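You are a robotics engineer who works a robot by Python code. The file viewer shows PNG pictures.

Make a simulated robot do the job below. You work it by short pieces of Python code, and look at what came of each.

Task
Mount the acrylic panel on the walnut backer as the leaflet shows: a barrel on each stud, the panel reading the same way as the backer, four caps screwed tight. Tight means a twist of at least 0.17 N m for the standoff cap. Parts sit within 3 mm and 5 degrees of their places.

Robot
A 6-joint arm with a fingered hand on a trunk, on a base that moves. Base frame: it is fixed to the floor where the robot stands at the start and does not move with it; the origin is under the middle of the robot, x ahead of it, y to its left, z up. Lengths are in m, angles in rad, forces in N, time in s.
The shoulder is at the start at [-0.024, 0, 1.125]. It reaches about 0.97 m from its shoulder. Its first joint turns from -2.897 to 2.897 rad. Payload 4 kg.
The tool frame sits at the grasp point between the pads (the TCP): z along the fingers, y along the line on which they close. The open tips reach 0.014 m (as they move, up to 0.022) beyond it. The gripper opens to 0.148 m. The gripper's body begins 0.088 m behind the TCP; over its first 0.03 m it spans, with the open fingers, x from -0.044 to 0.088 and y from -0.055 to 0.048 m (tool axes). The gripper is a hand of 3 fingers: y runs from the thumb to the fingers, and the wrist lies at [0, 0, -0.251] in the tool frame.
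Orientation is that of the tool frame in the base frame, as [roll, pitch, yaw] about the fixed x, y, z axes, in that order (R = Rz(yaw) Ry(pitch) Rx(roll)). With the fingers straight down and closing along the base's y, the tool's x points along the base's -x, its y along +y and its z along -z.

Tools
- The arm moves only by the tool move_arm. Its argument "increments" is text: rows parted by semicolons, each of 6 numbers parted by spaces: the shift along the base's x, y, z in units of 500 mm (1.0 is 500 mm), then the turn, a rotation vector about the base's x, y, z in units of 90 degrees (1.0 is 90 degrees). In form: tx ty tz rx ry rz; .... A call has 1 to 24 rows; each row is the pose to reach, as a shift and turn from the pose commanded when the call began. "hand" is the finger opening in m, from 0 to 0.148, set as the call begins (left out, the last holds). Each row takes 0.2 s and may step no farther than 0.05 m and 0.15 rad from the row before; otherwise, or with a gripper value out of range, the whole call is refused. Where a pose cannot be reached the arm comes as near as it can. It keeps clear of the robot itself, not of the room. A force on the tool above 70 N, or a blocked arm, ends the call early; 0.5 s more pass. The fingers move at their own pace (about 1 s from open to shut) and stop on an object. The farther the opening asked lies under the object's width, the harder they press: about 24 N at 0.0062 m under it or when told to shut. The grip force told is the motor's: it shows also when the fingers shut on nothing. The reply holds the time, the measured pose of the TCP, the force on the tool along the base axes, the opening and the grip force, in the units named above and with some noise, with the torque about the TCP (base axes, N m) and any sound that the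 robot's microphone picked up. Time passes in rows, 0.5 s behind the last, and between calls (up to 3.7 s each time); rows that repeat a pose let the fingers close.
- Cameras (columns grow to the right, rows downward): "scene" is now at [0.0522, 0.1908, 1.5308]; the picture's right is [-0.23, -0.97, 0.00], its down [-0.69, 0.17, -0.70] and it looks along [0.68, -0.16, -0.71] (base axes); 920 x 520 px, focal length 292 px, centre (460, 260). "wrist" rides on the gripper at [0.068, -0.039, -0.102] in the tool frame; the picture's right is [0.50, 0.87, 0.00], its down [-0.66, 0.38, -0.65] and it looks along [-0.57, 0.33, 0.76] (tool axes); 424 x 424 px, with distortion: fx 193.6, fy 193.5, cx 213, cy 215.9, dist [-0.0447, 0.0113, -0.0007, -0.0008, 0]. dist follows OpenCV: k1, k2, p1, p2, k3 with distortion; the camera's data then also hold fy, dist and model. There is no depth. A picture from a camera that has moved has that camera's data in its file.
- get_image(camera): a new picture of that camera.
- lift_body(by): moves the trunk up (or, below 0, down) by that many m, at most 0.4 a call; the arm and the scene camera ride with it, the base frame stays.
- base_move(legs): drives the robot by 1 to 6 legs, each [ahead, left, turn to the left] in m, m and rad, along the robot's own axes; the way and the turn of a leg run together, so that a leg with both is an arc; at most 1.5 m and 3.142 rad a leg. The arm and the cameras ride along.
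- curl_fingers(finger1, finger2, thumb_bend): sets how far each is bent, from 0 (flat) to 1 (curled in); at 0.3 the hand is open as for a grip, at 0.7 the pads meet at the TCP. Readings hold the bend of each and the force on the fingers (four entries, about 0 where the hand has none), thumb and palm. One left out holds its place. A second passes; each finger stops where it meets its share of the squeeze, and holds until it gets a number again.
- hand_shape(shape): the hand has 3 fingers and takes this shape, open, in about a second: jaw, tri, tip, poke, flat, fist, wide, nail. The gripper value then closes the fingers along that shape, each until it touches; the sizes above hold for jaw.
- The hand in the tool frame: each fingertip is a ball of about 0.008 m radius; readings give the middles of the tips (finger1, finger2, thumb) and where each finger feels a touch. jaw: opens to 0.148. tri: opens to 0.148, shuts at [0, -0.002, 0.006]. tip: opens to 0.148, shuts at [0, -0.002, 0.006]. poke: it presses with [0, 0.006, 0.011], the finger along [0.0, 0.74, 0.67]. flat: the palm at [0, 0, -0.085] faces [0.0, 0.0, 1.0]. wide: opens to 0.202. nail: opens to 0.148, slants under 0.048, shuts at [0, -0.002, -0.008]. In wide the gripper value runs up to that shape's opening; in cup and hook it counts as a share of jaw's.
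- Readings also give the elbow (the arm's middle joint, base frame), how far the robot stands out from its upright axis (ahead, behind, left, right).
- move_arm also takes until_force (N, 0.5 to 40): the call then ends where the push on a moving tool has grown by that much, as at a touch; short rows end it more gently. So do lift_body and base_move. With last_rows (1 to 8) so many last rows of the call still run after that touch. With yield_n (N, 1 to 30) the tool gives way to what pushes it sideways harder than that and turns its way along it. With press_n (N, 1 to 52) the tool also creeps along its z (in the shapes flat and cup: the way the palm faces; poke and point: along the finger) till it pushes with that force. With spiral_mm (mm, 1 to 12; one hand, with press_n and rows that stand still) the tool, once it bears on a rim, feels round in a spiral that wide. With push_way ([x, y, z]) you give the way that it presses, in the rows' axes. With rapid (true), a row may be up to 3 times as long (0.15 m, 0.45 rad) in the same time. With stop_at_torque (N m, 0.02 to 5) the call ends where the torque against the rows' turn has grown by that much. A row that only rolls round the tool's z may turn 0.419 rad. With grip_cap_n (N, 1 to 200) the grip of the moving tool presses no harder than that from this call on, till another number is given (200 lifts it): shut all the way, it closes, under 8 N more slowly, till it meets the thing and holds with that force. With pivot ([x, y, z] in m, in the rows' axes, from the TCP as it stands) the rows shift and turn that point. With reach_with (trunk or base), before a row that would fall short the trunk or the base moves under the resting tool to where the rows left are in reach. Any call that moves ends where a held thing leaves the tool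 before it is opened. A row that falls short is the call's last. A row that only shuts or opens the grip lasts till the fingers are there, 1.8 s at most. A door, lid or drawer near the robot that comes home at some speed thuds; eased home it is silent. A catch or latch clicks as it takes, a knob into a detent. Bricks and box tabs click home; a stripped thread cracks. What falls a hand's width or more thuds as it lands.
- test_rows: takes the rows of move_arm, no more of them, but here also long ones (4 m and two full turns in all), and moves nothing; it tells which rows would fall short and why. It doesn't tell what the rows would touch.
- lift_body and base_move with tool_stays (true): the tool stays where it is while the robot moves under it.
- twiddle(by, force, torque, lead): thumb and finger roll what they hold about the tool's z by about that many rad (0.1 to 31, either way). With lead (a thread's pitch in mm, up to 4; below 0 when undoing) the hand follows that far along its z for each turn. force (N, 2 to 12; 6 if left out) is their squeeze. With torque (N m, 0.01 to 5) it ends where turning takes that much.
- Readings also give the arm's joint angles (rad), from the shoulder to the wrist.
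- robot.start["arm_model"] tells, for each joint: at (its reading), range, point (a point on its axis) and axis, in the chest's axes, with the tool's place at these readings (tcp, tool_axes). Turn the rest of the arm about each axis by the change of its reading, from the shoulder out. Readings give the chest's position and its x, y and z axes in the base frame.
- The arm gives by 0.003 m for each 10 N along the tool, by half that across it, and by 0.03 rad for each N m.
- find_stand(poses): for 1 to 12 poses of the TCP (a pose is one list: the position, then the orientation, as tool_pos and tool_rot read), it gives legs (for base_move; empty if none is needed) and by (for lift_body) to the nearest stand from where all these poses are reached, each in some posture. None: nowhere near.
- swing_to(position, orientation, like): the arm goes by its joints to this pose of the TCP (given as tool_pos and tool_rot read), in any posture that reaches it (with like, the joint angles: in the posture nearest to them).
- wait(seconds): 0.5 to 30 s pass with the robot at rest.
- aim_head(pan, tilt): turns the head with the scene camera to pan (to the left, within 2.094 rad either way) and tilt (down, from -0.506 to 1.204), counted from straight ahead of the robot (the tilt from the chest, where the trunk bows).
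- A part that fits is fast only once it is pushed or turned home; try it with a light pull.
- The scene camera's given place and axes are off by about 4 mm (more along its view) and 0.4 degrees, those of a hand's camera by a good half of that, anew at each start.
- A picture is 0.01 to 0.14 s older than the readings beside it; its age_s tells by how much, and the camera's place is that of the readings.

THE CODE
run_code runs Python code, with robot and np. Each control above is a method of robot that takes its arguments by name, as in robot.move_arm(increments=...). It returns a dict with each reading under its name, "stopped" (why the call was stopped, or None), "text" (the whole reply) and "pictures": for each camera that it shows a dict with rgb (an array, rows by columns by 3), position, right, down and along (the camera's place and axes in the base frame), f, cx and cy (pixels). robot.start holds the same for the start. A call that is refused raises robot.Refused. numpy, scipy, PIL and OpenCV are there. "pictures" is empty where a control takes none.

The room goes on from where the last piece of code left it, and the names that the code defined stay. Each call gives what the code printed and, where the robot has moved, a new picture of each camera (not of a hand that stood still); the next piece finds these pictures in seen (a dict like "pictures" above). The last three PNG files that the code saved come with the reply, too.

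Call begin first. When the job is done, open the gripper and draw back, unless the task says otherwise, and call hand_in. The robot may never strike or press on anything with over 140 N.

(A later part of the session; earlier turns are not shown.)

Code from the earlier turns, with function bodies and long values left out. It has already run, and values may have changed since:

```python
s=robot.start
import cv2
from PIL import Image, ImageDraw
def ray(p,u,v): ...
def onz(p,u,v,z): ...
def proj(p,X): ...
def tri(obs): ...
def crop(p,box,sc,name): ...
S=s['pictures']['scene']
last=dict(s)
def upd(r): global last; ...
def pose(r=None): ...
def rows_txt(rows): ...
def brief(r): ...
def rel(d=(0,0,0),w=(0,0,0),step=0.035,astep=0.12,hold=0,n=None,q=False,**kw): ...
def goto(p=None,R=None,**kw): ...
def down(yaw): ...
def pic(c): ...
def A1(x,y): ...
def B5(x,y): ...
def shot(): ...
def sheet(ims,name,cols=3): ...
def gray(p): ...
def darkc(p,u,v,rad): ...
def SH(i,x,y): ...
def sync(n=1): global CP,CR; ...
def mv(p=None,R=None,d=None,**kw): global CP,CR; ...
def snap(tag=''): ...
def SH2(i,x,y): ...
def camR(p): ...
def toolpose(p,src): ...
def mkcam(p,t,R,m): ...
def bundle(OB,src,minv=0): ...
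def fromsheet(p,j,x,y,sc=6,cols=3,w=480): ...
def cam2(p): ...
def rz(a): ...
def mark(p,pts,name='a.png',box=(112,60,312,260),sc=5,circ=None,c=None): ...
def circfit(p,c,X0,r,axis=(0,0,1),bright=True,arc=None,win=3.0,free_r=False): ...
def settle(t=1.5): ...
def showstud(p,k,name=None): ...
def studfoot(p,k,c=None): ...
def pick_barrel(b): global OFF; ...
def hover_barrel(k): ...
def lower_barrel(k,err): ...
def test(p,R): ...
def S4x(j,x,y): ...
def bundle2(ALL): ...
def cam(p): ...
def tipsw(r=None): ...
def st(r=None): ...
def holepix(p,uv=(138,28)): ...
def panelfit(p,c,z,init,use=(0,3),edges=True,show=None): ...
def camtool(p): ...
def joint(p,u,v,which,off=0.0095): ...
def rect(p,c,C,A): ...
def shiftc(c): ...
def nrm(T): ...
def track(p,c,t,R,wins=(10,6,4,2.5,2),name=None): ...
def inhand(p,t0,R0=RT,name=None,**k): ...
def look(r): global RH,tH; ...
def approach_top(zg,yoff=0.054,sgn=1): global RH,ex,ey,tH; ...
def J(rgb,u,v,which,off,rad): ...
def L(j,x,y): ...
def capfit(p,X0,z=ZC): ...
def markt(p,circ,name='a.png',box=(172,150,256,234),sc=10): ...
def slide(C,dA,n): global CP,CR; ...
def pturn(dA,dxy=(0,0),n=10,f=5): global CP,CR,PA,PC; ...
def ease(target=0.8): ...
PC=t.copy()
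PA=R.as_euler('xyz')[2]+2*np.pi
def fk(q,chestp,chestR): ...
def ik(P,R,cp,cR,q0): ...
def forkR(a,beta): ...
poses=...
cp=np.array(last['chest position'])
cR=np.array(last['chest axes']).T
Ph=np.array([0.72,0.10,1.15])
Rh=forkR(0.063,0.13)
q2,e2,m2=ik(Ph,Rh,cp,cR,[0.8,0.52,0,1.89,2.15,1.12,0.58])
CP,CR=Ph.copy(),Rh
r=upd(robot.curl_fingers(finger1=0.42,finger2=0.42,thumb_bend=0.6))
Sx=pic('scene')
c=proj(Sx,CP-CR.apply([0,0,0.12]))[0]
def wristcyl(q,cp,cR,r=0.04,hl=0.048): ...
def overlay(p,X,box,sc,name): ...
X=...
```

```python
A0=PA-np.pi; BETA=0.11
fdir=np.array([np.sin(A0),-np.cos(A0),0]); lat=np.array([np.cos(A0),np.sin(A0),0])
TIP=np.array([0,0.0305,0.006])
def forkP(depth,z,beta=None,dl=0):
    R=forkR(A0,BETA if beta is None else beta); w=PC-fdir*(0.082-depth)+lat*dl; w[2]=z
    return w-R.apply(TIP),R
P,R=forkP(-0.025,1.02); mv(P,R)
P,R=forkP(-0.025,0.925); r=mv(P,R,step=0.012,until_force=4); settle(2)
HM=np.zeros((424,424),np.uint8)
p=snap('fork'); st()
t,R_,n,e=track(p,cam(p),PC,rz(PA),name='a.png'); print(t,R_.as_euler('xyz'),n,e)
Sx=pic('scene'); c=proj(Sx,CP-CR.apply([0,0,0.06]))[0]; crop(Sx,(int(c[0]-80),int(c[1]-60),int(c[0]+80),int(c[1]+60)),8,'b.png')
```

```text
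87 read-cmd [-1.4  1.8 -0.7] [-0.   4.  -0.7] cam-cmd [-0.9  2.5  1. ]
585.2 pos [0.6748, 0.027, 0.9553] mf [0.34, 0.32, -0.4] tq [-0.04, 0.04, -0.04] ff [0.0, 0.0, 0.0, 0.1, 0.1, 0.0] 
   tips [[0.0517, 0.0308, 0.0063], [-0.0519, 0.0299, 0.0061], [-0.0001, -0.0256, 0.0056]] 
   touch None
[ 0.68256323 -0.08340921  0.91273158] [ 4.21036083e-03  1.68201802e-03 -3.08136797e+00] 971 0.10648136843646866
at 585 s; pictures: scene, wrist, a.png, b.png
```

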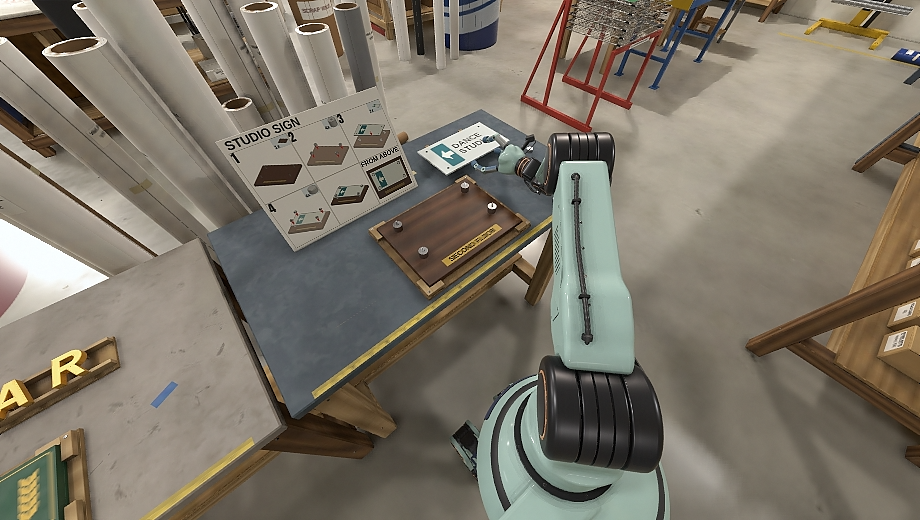

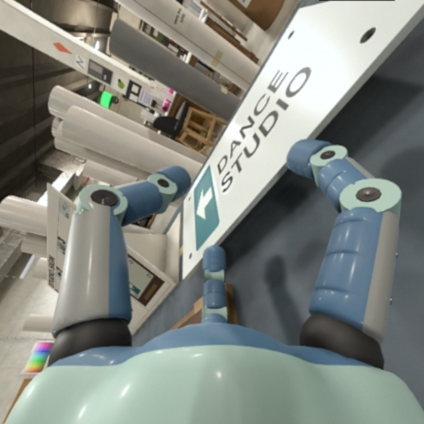

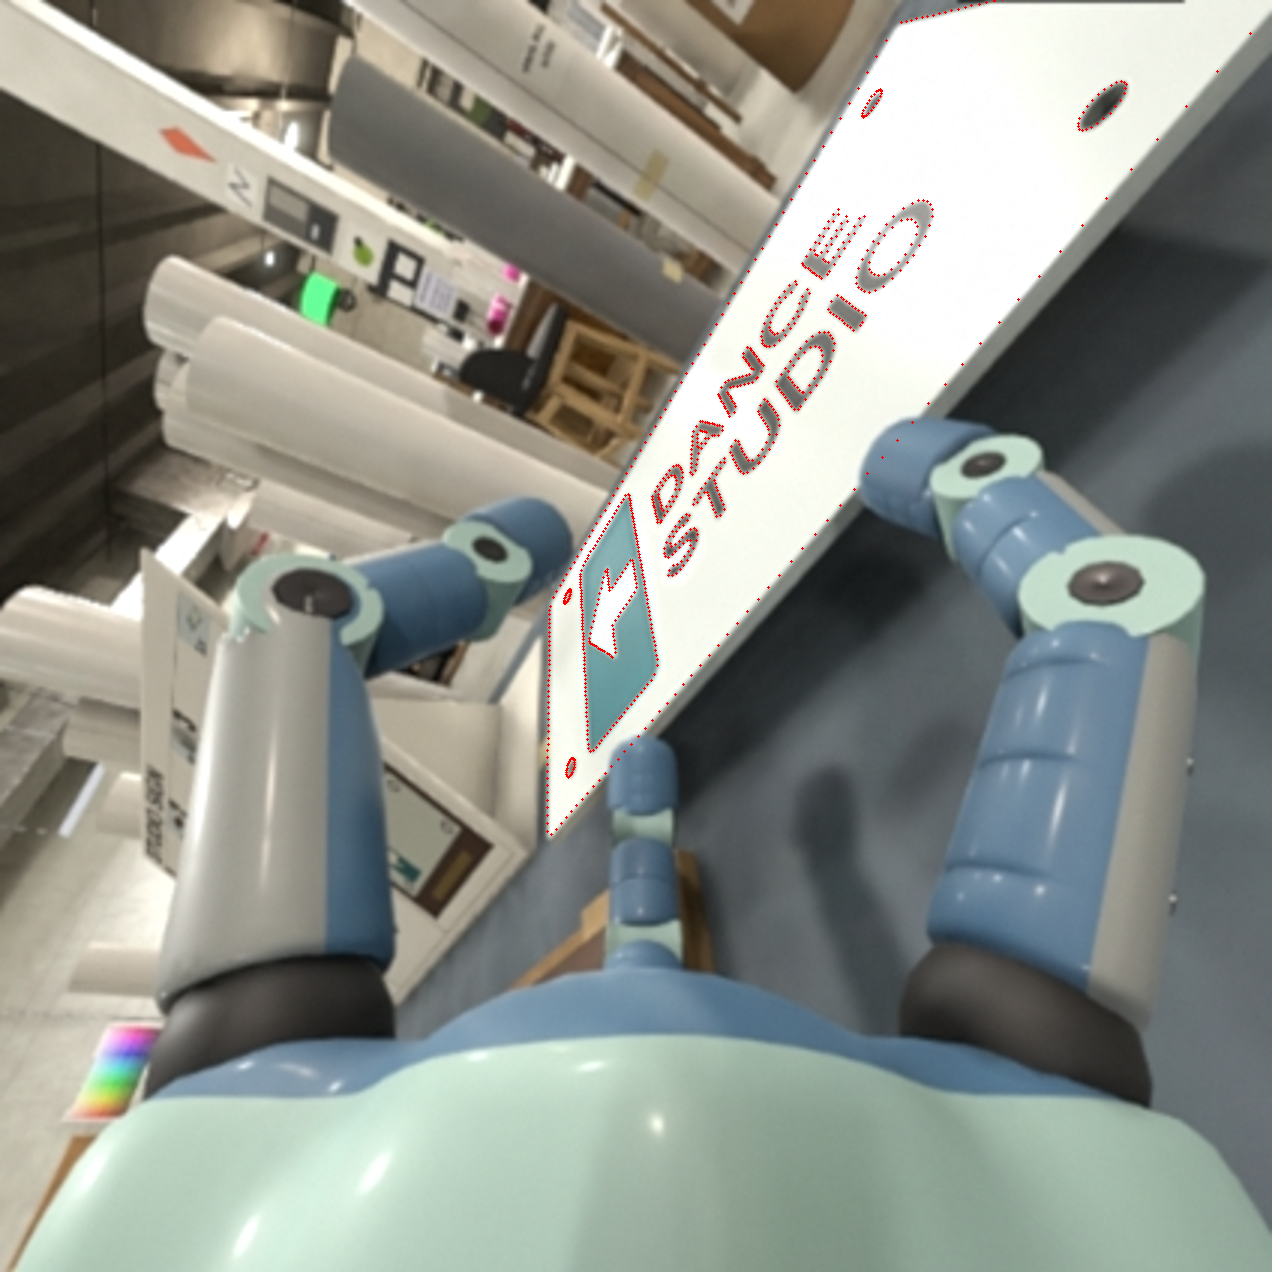

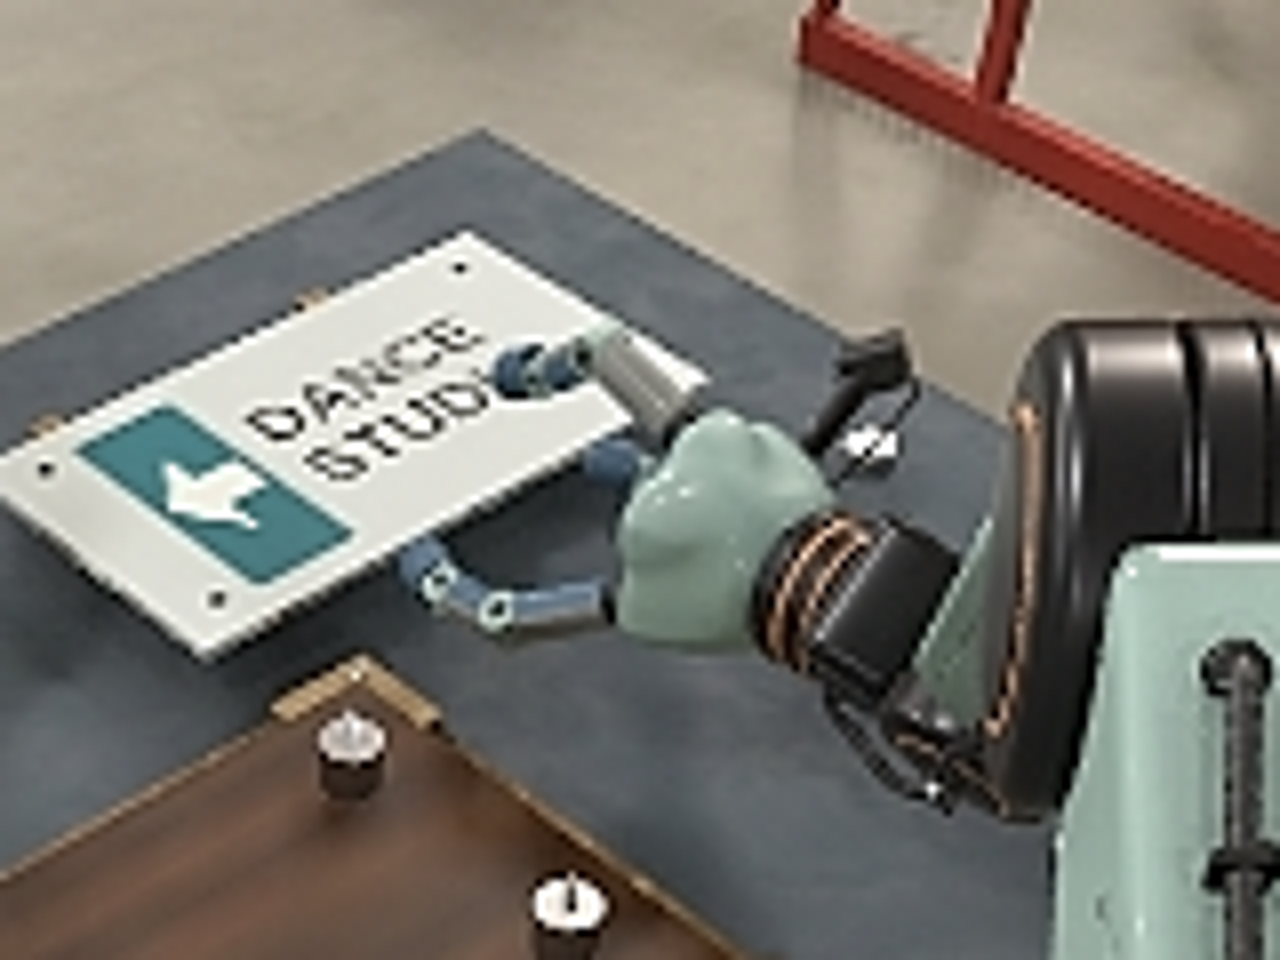

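```python
def tipsinfo():
    T=tipsw(); print('  tips depth/lat/z',[[round(float(x),4) for x in ((t-PC)@fdir+0.082,(t-PC)@lat,t[2])] for t in T])
P,R=forkP(-0.016,0.903); r=mv(P,R,step=0.004,until_force=3,hold=2); st(r); tipsinfo()
P,R=forkP(-0.016,0.8935); r=mv(P,R,step=0.001,until_force=2.5,hold=3); st(r); tipsinfo()
p=snap('fork'); t,R_,n,e=track(p,cam(p),PC,rz(PA),name='a.png'); print(t,R_.as_euler('xyz'),n,e)
Sx=pic('scene'); c=proj(Sx,CP-CR.apply([0,0,0.06]))[0]; crop(Sx,(int(c[0]-80),int(c[1]-60),int(c[0]+80),int(c[1]+60)),8,'b.png')
```

```text
587.0 pos [0.6756, 0.0175, 0.9341] mf [-0.01, -0.2, -0.34] tq [0.0, 0.02, 0.01] ff [0.1, 0.0, 0.1, 0.0, 0.1, 0.1] 
   tips [[0.0517, 0.0308, 0.0063], [-0.0519, 0.0299, 0.0061], [-0.0001, -0.0256, 0.0056]] 
   touch None
  tips depth/lat/z [[-0.0171, -0.0529, 0.903], [-0.0172, 0.0507, 0.9035], [-0.0116, -0.0009, 0.9589]]
589.8 pos [0.6753, 0.015, 0.9249] mf [0.03, 0.25, -0.19] tq [0.01, 0.0, 0.0] ff [0.1, 0.1, 0.0, 0.0, 0.1, 0.1] 
   tips [[0.0517, 0.0308, 0.0063], [-0.0519, 0.0299, 0.0061], [-0.0001, -0.0256, 0.0056]] 
   touch None
  tips depth/lat/z [[-0.0147, -0.0533, 0.8938], [-0.0147, 0.0503, 0.8943], [-0.0091, -0.0013, 0.9497]]
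88 read-cmd [-1.5 -1.2  0.5] [-0.   4.  -0.7] cam-cmd [ 0.8 -1.3  0.1]
[ 0.68272575 -0.08415009  0.91205409] [ 5.44567112e-03 -2.06467890e-04 -3.08326558e+00] 850 0.1954363611854466
at 590 s; pictures: scene, wrist, a.png, b.png
```

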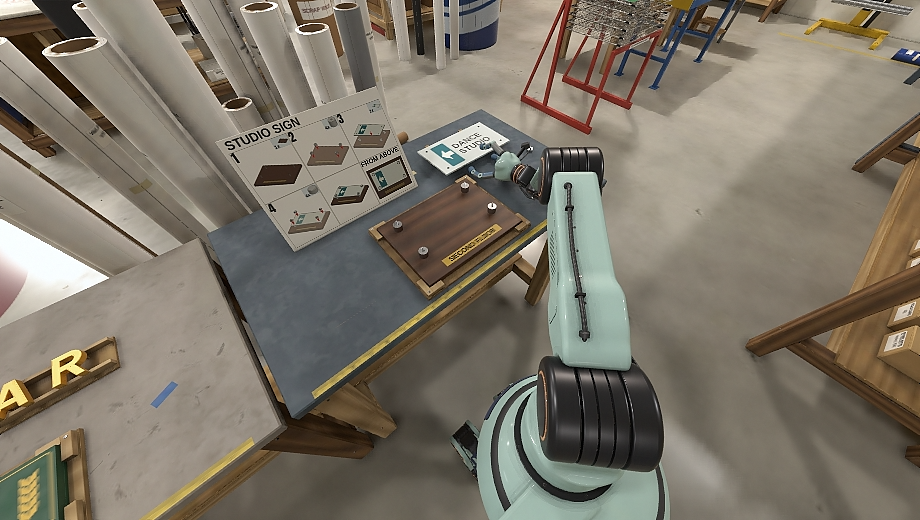

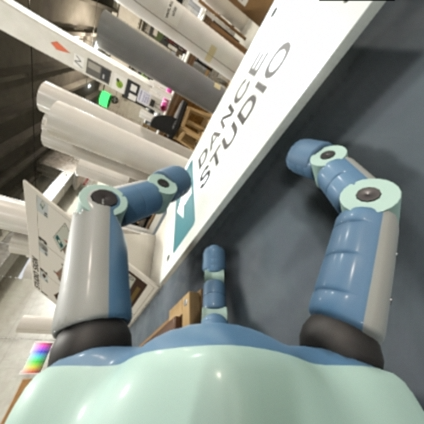

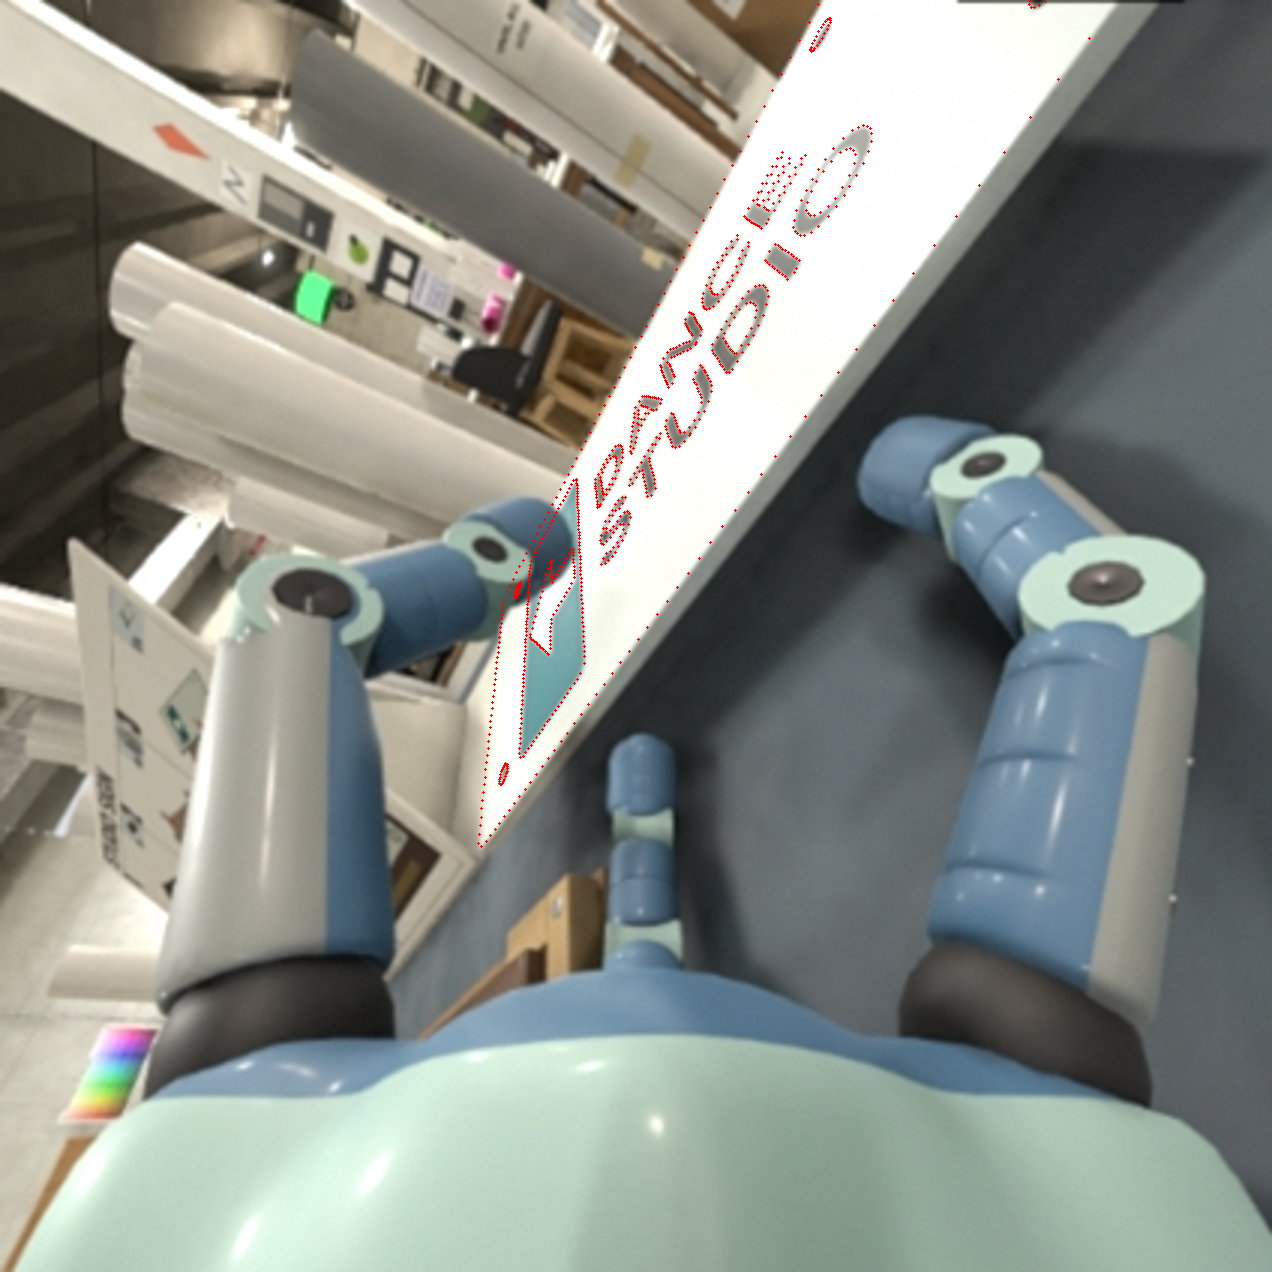

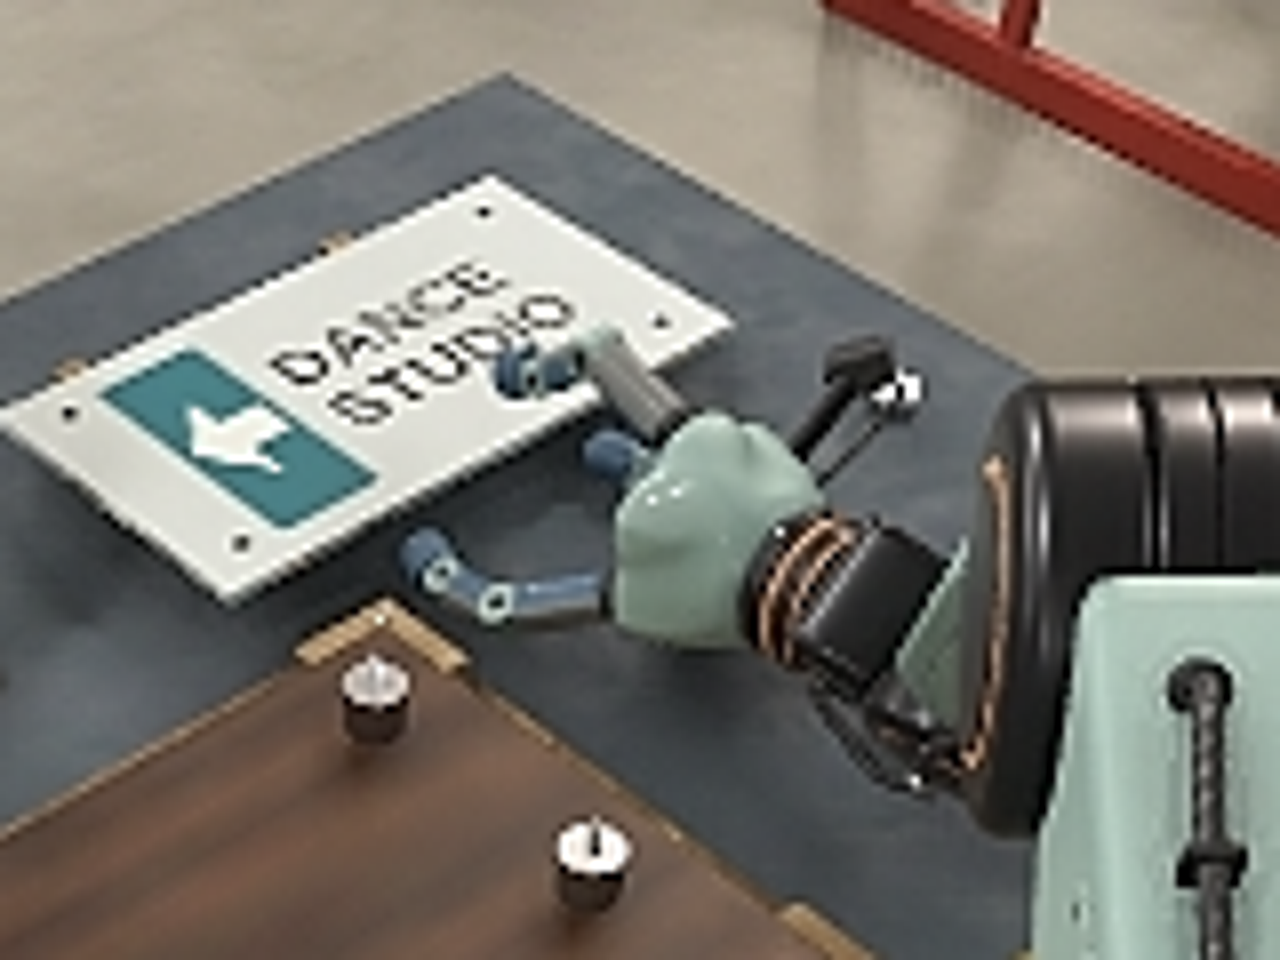

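```python
def lookw(name=None):
    global PW,RW
    p=dict(pic('wrist'));p['tp']=np.array(last['tool_pos']);p['tr']=np.array(last['tool_rot'])
    PW,RW,n,e=track(p,cam(p),PW,RW,name=name); tp,TR=toolpose(p,'avg')
    print('  panel',PW.round(4),(RW.as_euler('xyz')*[1,1,1]).round(4),n,round(e,2),'| in tool',(TR.inv().apply(PW-tp)*1000).round(1)); return p
PW,RW=PC.copy(),rz(PA)
for dep in (0.01,0.028,0.043):
    P,R=forkP(dep,0.893); r=mv(P,R,step=0.003,until_force=2.5,hold=3); st(r); tipsinfo(); p=lookw('a.png')
    if r['stopped']: break
```

```text
593.0 pos [0.68, -0.009, 0.9246] mf [0.25, 0.06, -0.2] tq [-0.01, -0.03, 0.01] ff [0.0, 0.0, 0.1, 0.1, 0.0, 0.1] 
   tips [[0.0517, 0.0308, 0.0063], [-0.0519, 0.0299, 0.0061], [-0.0001, -0.0256, 0.0056]] 
   touch None
  tips depth/lat/z [[0.0096, -0.0501, 0.8935], [0.0095, 0.0535, 0.894], [0.0151, 0.0019, 0.9494]]
  panel [ 0.6832 -0.0833  0.9127] [ 3.7000e-03 -9.0000e-04 -3.0838e+00] 871 0.11 | in tool [ 1.1  3.6 75.1]
595.1 pos [0.6795, -0.0288, 0.923] mf [-0.31, -0.13, 0.11] tq [0.03, -0.03, -0.02] ff [0.0, 0.0, 0.0, 0.0, 0.0, 0.1] 
   tips [[0.0517, 0.0308, 0.0063], [-0.0519, 0.0299, 0.0061], [-0.0001, -0.0256, 0.0056]] 
   touch None
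  tips depth/lat/z [[0.0293, -0.0519, 0.892], [0.0293, 0.0517, 0.8923], [0.0348, 0.0002, 0.9478]]
  panel [ 0.6826 -0.0844  0.9114] [ 4.2000e-03 -2.8000e-03 -3.0841e+00] 870 0.1 | in tool [-0.8  4.8 56.7]
597.0 pos [0.6813, -0.0431, 0.9228] mf [-0.15, -0.23, 0.07] tq [0.02, -0.01, 0.0] ff [0.0, 0.1, 0.1, 0.0, 0.1, 0.1] 
   tips [[0.0517, 0.0308, 0.0063], [-0.0519, 0.0299, 0.0061], [-0.0001, -0.0256, 0.0056]] 
   touch None
  tips depth/lat/z [[0.0437, -0.0509, 0.8917], [0.0437, 0.0527, 0.8922], [0.0492, 0.0011, 0.9476]]
  panel [ 0.6835 -0.0839  0.911 ] [ 3.3000e-03 -6.0000e-04 -3.0825e+00] 887 0.1 | in tool [-0.3  7.  42.1]
at 597 s; pictures: scene, wrist, a.png
```

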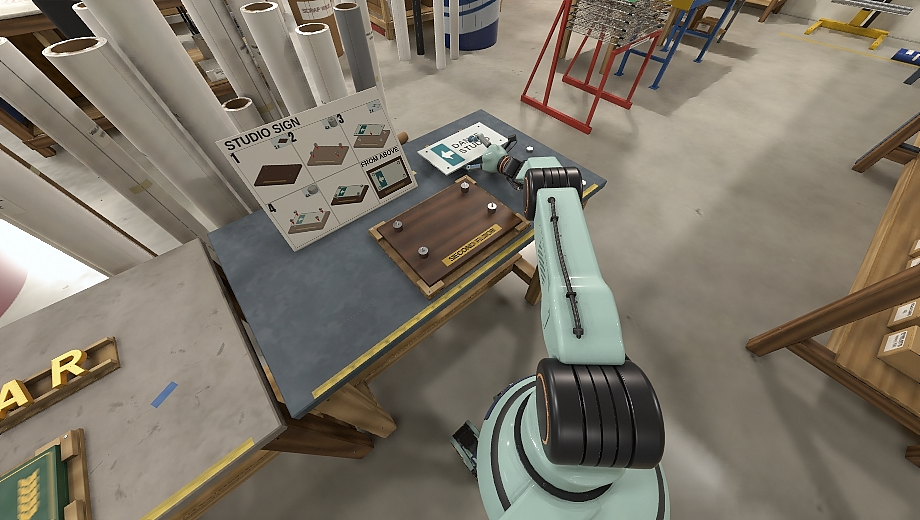

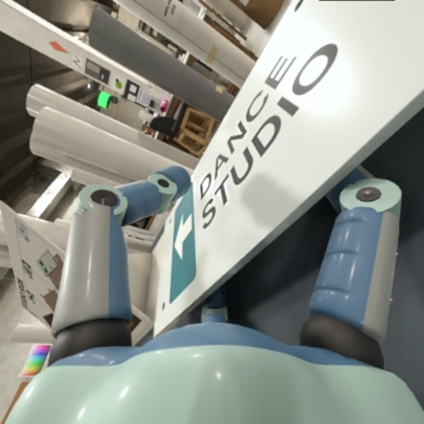

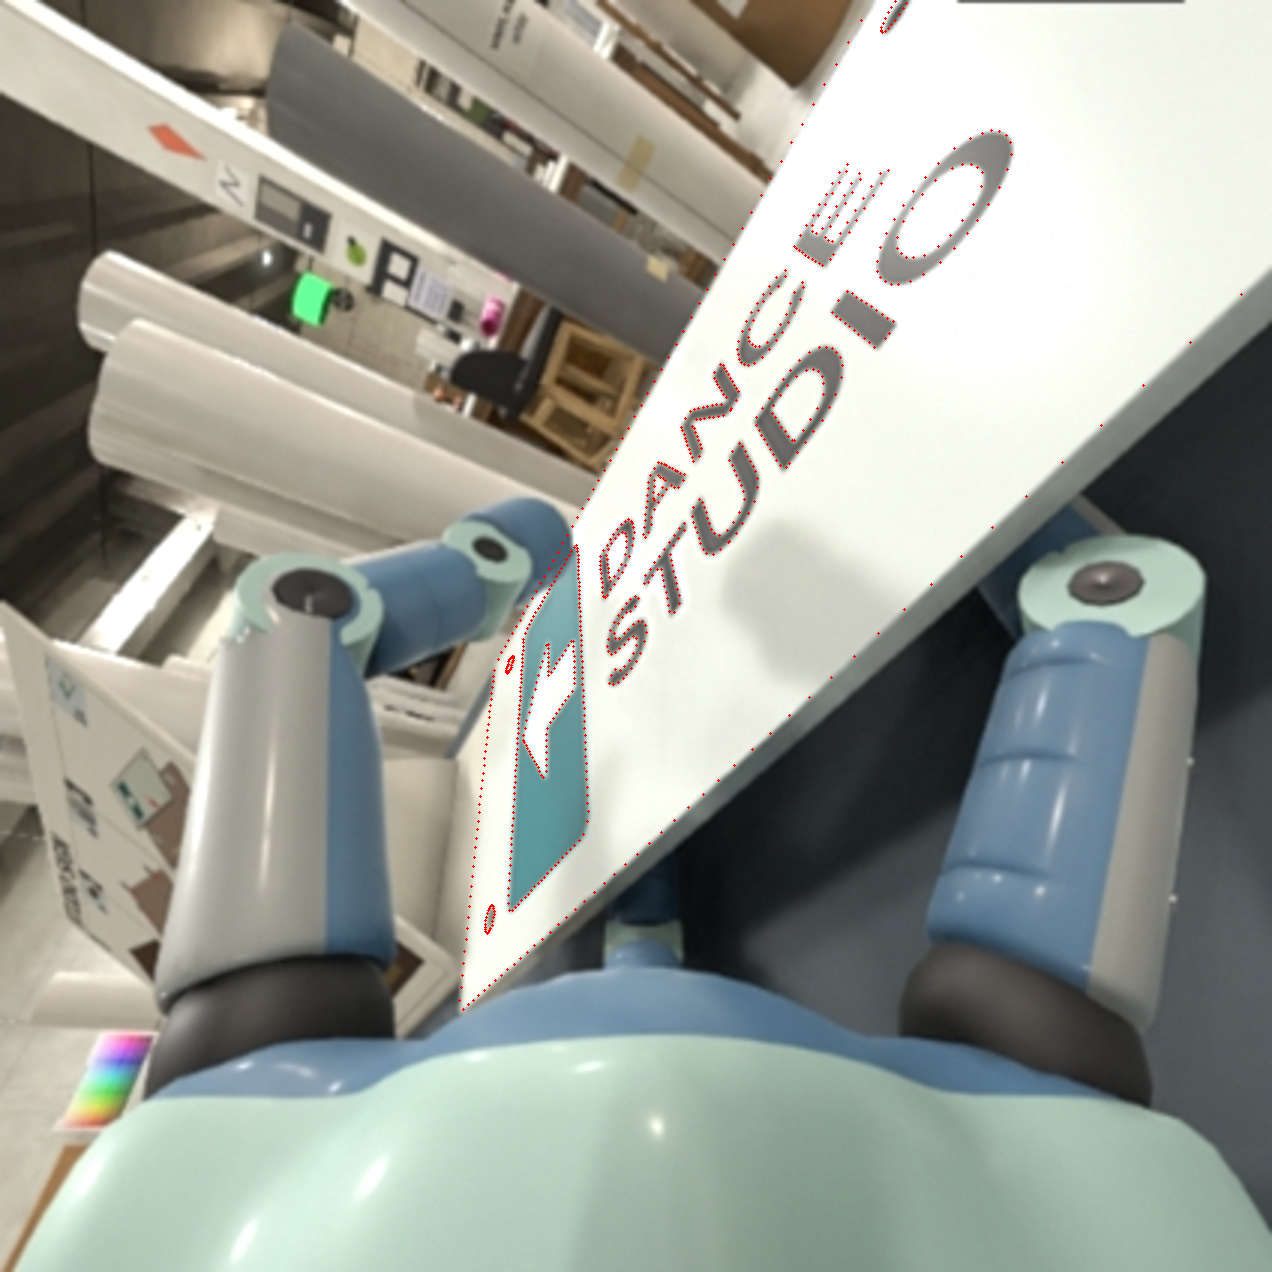

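```python
P,R=forkP(0.0465,0.893); r=mv(P,R,step=0.002,until_force=2.5,hold=2); st(r); tipsinfo()
for z,b in ((0.899,0.10),(0.904,0.09),(0.908,0.085)):
    P,R=forkP(0.0465,z,b); r=mv(P,R,step=0.0015,hold=3); st(r); tipsinfo(); p=lookw('a.png')
```

```text
598.0 pos [0.6809, -0.0462, 0.9238] mf [-0.16, 0.53, 0.27] tq [0.03, 0.0, -0.01] ff [0.0, 0.0, 0.1, 0.0, 0.1, 0.1] 
   tips [[0.0517, 0.0308, 0.0063], [-0.0519, 0.0299, 0.0061], [-0.0001, -0.0256, 0.0056]] 
   touch None
  tips depth/lat/z [[0.0468, -0.0515, 0.8927], [0.0467, 0.0521, 0.8932], [0.0523, 0.0005, 0.9486]]
599.8 pos [0.6805, -0.0454, 0.9279] mf [0.19, -0.13, 0.04] tq [-0.04, -0.03, -0.02] ff [1.1, 0.7, 0.1, 0.0, 0.1, 0.1] 
   tips [[0.0515, 0.0298, 0.0067], [-0.0505, 0.03, 0.0057], [-0.0001, -0.0256, 0.0056]] 
   touch [[0.0585, 0.0267, -0.0409], [-0.0587, 0.0263, -0.0411], None]
  tips depth/lat/z [[0.0465, -0.0515, 0.8975], [0.0459, 0.0505, 0.8976], [0.0513, -0.0, 0.9528]]
  panel [ 0.683  -0.0836  0.9122] [-5.4000e-03 -1.1000e-03 -3.0841e+00] 903 0.1 | in tool [-0.1 11.8 39.8]
{'t': 601.1, 'tool_pos': [0.6804, -0.0463, 0.9317], 'tool_rot': [-1.665, -0.002, -3.083], 'wrist_force': [-1.1, -0.1, -1.9], 'wrist_torque': [-0.03, -0.06, 0.03], 'finger_gap': 0.0607, 'gripper_force': 0.9, 'stopped': 'stopped in row 5: the held thing left the tool; the commanded pose is now the measured one'}
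   ['touch: [[0.0572, 0.0254, -0.0401], -, -]', "joints allow a turn about the tool's z of: [2.094, -3.665]", 'stopped in row 5: the held thing left the tool; the commanded pose is now the measured one']
601.1 pos [0.6804, -0.0463, 0.9317] mf None tq [-0.03, -0.06, 0.03] ff [1.8, 0.2, 0.0, 0.0, 0.0, 0.0] 
   tips [[0.0519, 0.028, 0.0078], [-0.0491, 0.0302, 0.005], [-0.0001, -0.0256, 0.0056]] 
   touch [[0.0572, 0.0254, -0.0401], None, None]
  tips depth/lat/z [[0.049, -0.0522, 0.9032], [0.0463, 0.0488, 0.9011], [0.052, -0.0001, 0.9567]]
  panel [ 0.6809 -0.0852  0.914 ] [-2.5200e-02 -1.1000e-03 -3.0671e+00] 906 0.1 | in tool [ 1.2 13.6 40.4]
603.1 pos [0.6794, -0.0453, 0.9391] mf [0.07, -0.37, -2.14] tq [0.02, -0.03, 0.01] ff [1.4, 1.1, 0.0, 0.1, 0.0, 0.0] 
   tips [[0.0541, 0.0318, 0.0046], [-0.0543, 0.0315, 0.0057], [-0.0001, -0.0256, 0.0056]] 
   touch [[0.0542, 0.025, 0.0042], [-0.0538, 0.0249, 0.0068], None]
  tips depth/lat/z [[0.0449, -0.0553, 0.9072], [0.0459, 0.0531, 0.907], [0.0507, -0.0009, 0.9641]]
  panel [ 0.6811 -0.0841  0.9179] [-6.7900e-02 -9.0000e-04 -3.0707e+00] 910 0.1 | in tool [ 1.1 18.1 41.1]
at 603 s; pictures: scene, wrist, a.png
```

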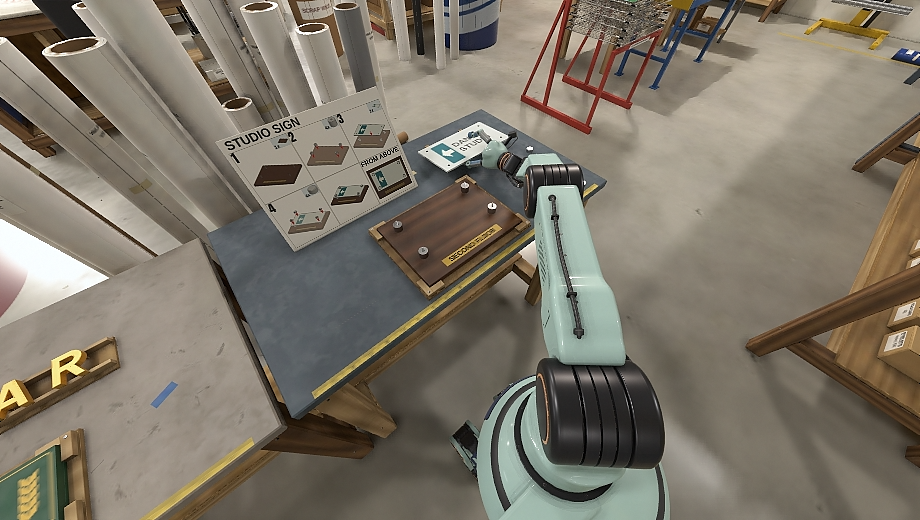

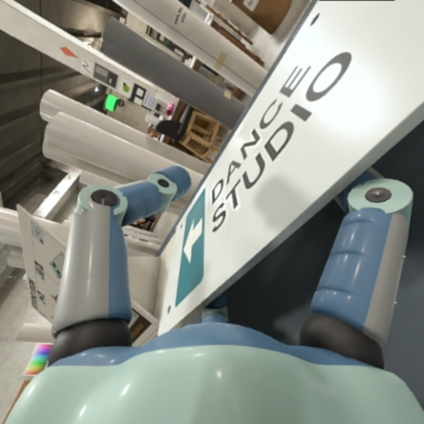

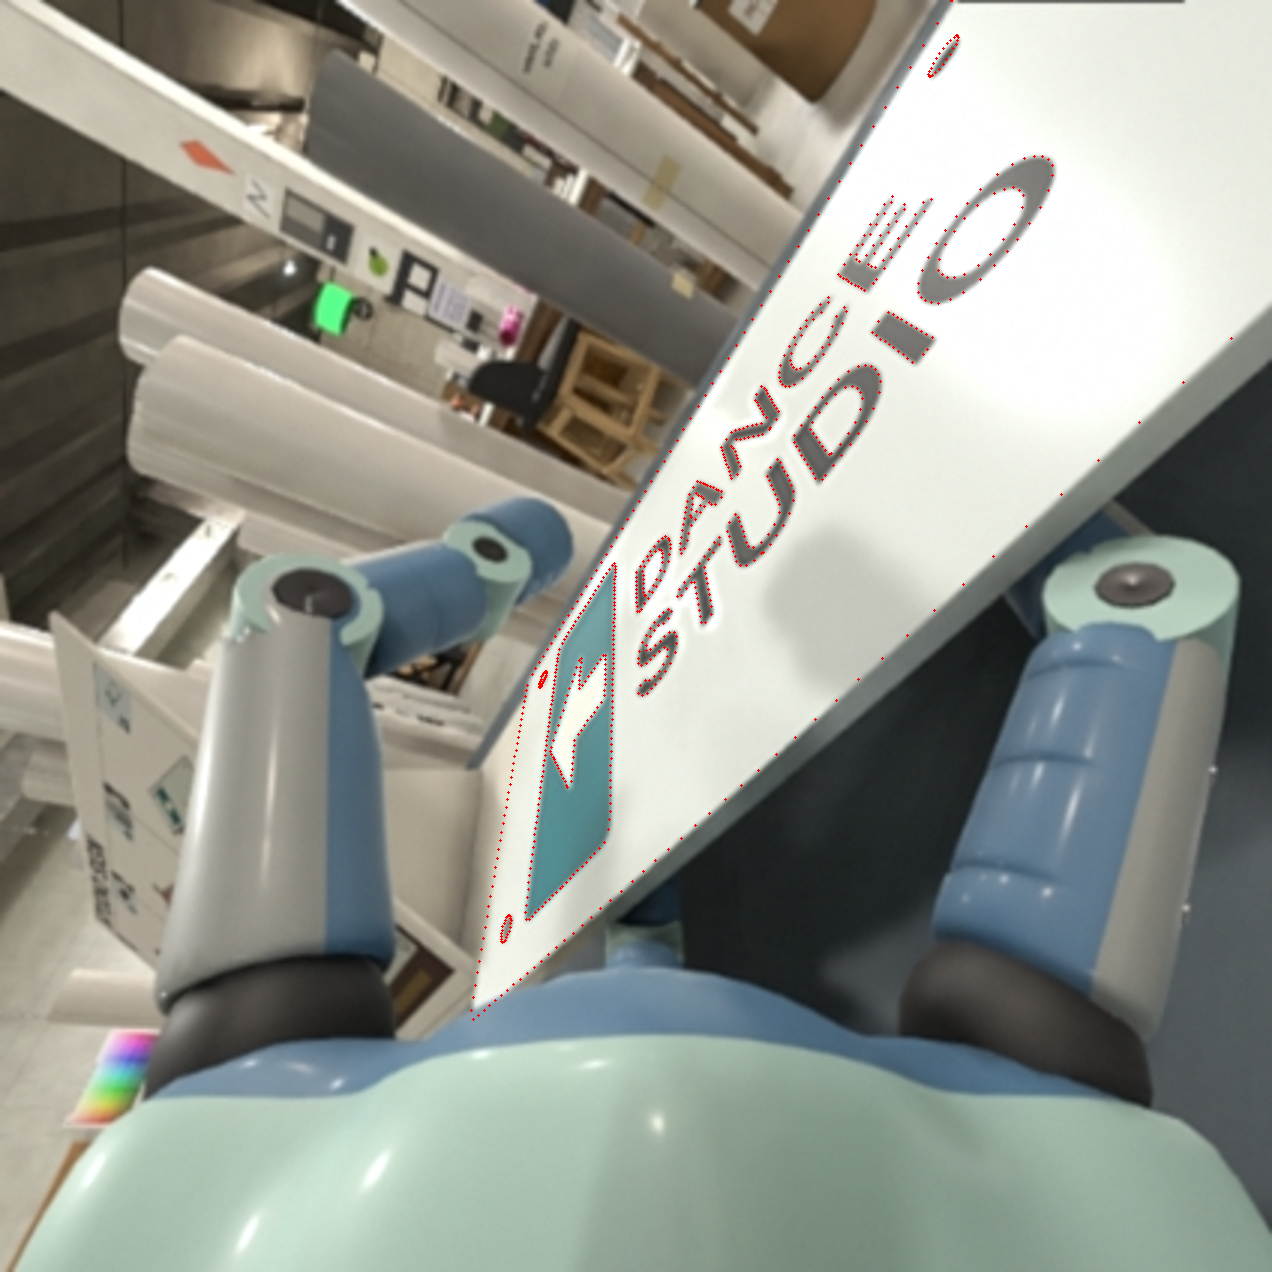

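```python
r=upd(robot.curl_fingers(thumb_bend=0.77)); st(r); st(settle(1.0))
r=upd(robot.curl_fingers(thumb_bend=0.87)); st(r); st(settle(1.5)); print(last['bend']); p=lookw('a.png')
```

```text
604.2 pos [0.6793, -0.0453, 0.9391] mf [0.25, -0.18, -2.65] tq [0.02, 0.04, 0.01] ff [1.0, 1.5, 0.1, 0.0, 0.0, 0.0] 
   tips [[0.0542, 0.0306, 0.0048], [-0.0537, 0.03, 0.0074], [-0.0012, 0.0032, -0.0015]] 
   touch [[0.0543, 0.0222, 0.0059], [-0.053, 0.0233, 0.0064], None]
605.2 pos [0.6793, -0.0453, 0.939] mf [-0.05, -0.27, -2.27] tq [0.0, 0.05, -0.01] ff [0.9, 1.6, 0.0, 0.0, 0.0, 0.0] 
   tips [[0.0539, 0.0313, 0.0051], [-0.0537, 0.03, 0.0074], [-0.0012, 0.0032, -0.0015]] 
   touch [[0.054, 0.0238, 0.0057], [-0.0532, 0.0225, 0.0072], None]
606.5 pos [0.6795, -0.0453, 0.9389] mf [-0.15, -0.11, -2.17] tq [0.0, 0.0, 0.04] ff [1.3, 1.2, 0.0, 0.0, 0.3, 0.0] 
   tips [[0.0541, 0.0287, 0.0056], [-0.0498, 0.0286, 0.0073], [-0.0003, 0.0094, -0.0081]] 
   touch [[0.0547, 0.0215, 0.0051], [-0.0505, 0.0217, 0.0072], None]
608.0 pos [0.6806, -0.0455, 0.938] mf [0.31, 0.0, -0.98] tq [0.1, -0.07, -0.04] ff [3.9, 2.9, 0.0, 0.0, 4.0, 0.0] 
   tips [[0.0536, 0.0304, 0.0058], [-0.0515, 0.031, 0.0046], [-0.0002, 0.0121, -0.0138]] 
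   touch [[0.0537, 0.0235, 0.0059], [-0.0513, 0.0248, 0.0053], [0.0006, 0.0188, -0.0107]]
[0.41, 0.42, 0.83]
  panel [ 0.6798 -0.0845  0.9171] [-6.1300e-02 -4.0000e-04 -3.0305e+00] 748 0.11 | in tool [ 2.6 17.8 40.8]
at 608 s; pictures: scene, wrist, a.png
```

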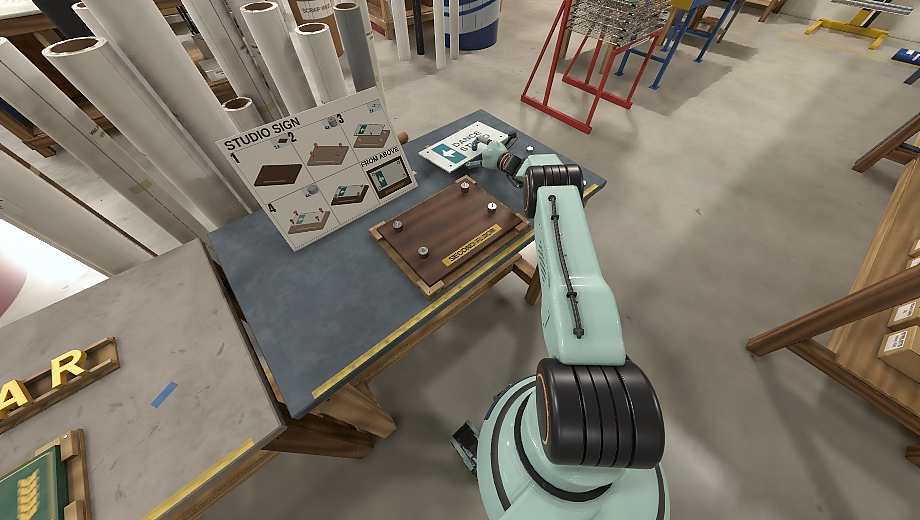

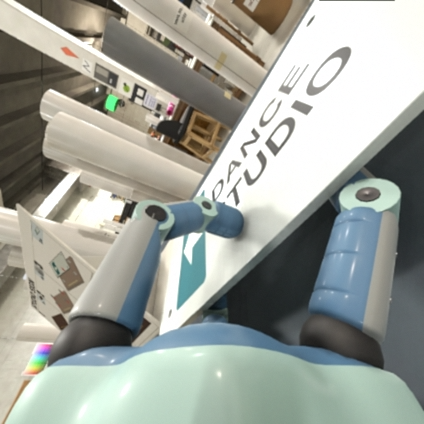

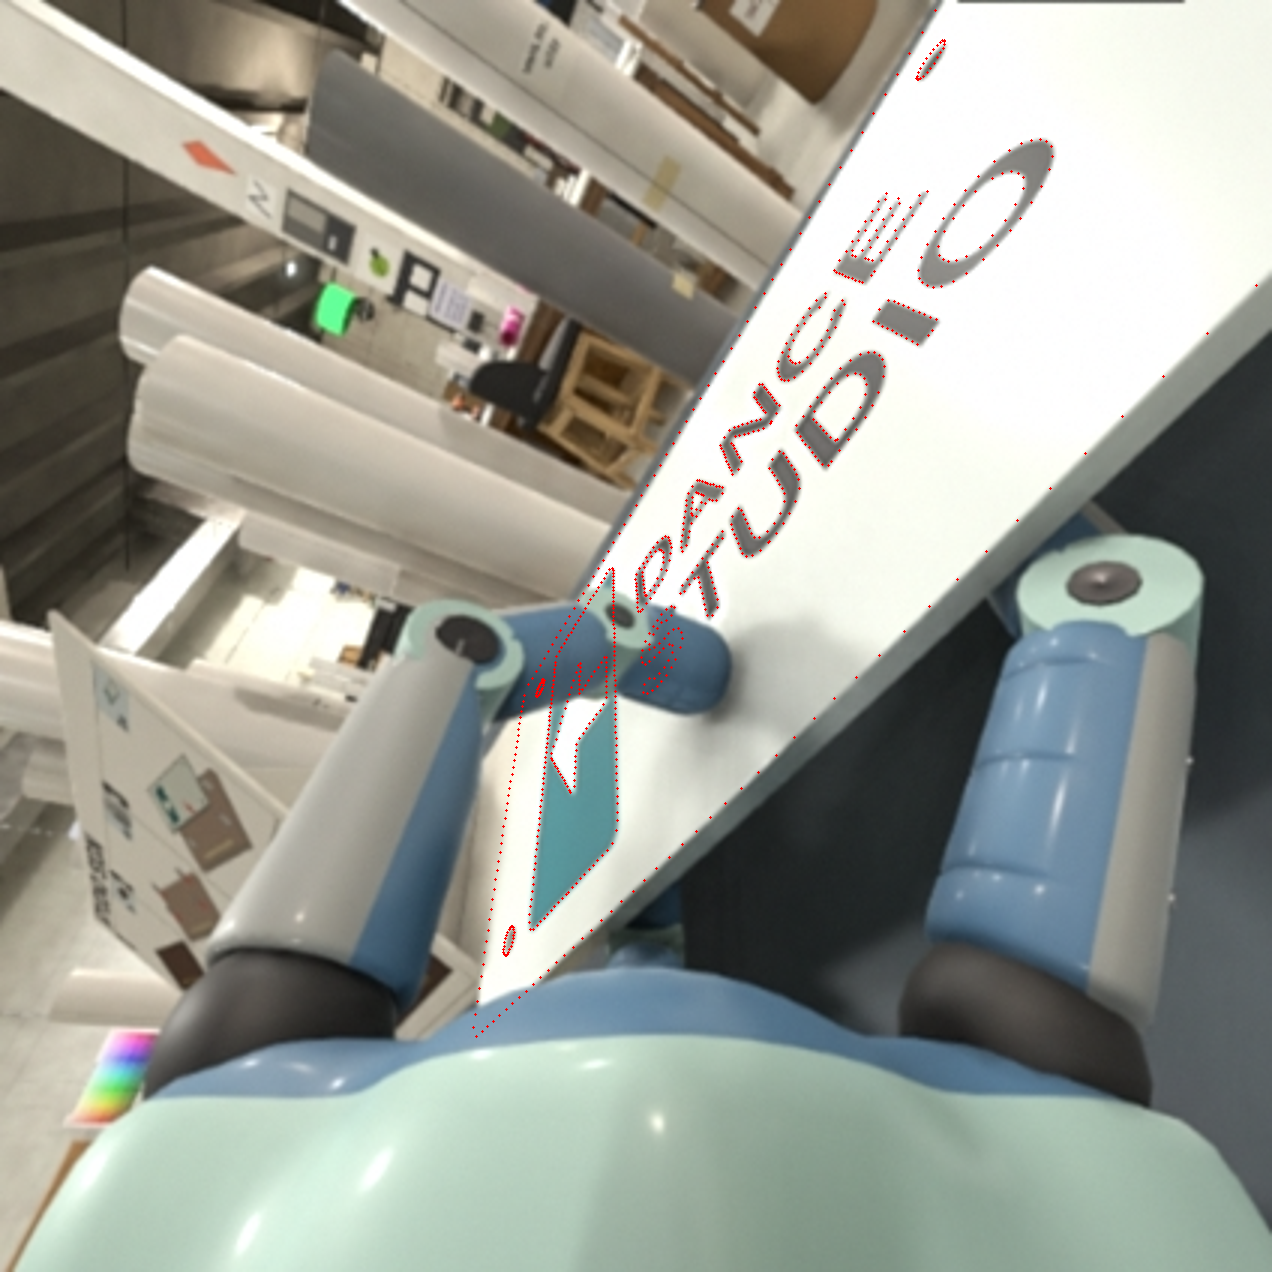

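```python
cv2.fillPoly(HM,[np.array([(60,330),(130,195),(215,192),(252,215),(245,245),(170,245),(140,335)]),np.array([(334,175),(424,165),(424,424),(0,424),(0,345),(140,330),(185,316),(245,316),(300,330)])],1)
st(settle(1.0))
r=upd(robot.curl_fingers(thumb_bend=0.92)); st(r); st(settle(1.5)); print(last['bend']); p=lookw('a.png')
st(settle(1.5)); p=lookw('a.png')
```

```text
609.0 pos [0.679, -0.0452, 0.942] mf [-0.29, -0.36, -2.22] tq [-0.39, 0.1, -0.1] ff [10.4, 11.7, 0.0, 0.1, 23.3, 0.0] 
   tips [[0.0502, 0.0371, 0.0064], [-0.0538, 0.0355, 0.0052], [-0.0001, 0.0171, -0.0155]] 
   touch [[0.0572, 0.0303, -0.0403], [-0.0598, 0.0286, -0.0444], [-0.0017, 0.0228, -0.0099]]
609.9 pos [0.68, -0.0448, 0.9402] mf [-0.31, 0.25, 0.06] tq [-0.32, 0.08, 0.02] ff [15.3, 18.7, 0.0, 0.1, 34.2, 0.1] 
   tips [[0.0512, 0.0332, 0.0046], [-0.052, 0.034, 0.0064], [-0.0002, 0.0162, -0.0159]] 
   touch [[0.051, 0.0273, 0.0056], [-0.0586, 0.0291, -0.0432], [-0.0009, 0.0229, -0.0098]]
611.4 pos [0.6796, -0.0445, 0.9403] mf [0.21, 0.26, 0.49] tq [-0.36, 0.01, 0.02] ff [14.5, 15.2, 0.1, 0.1, 30.1, 0.0] 
   tips [[0.0508, 0.0338, 0.0056], [-0.052, 0.034, 0.0064], [-0.0002, 0.0155, -0.0155]] 
   touch [[0.0576, 0.0295, -0.0383], [-0.0581, 0.0288, -0.0421], [-0.0013, 0.0214, -0.0096]]
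[0.41, 0.41, 0.9]
  panel [ 0.6782 -0.0838  0.9158] [-4.9500e-02 -5.0000e-04 -3.0472e+00] 664 0.1 | in tool [ 4.  21.1 40.9]
612.9 pos [0.6798, -0.045, 0.9399] mf [-0.17, -0.04, 0.52] tq [-0.33, 0.05, -0.01] ff [15.0, 16.8, 0.1, 0.0, 31.8, 0.0] 
   tips [[0.0508, 0.0338, 0.0056], [-0.052, 0.0334, 0.0054], [-0.0004, 0.0158, -0.0155]] 
   touch [[0.0579, 0.0289, -0.038], [-0.0511, 0.0281, 0.005], [-0.0011, 0.0223, -0.0084]]
  panel [ 0.6785 -0.0839  0.916 ] [-4.5600e-02  4.0000e-04 -3.0469e+00] 665 0.11 | in tool [ 4.1 21.  40.4]
at 613 s; pictures: scene, wrist, a.png
```

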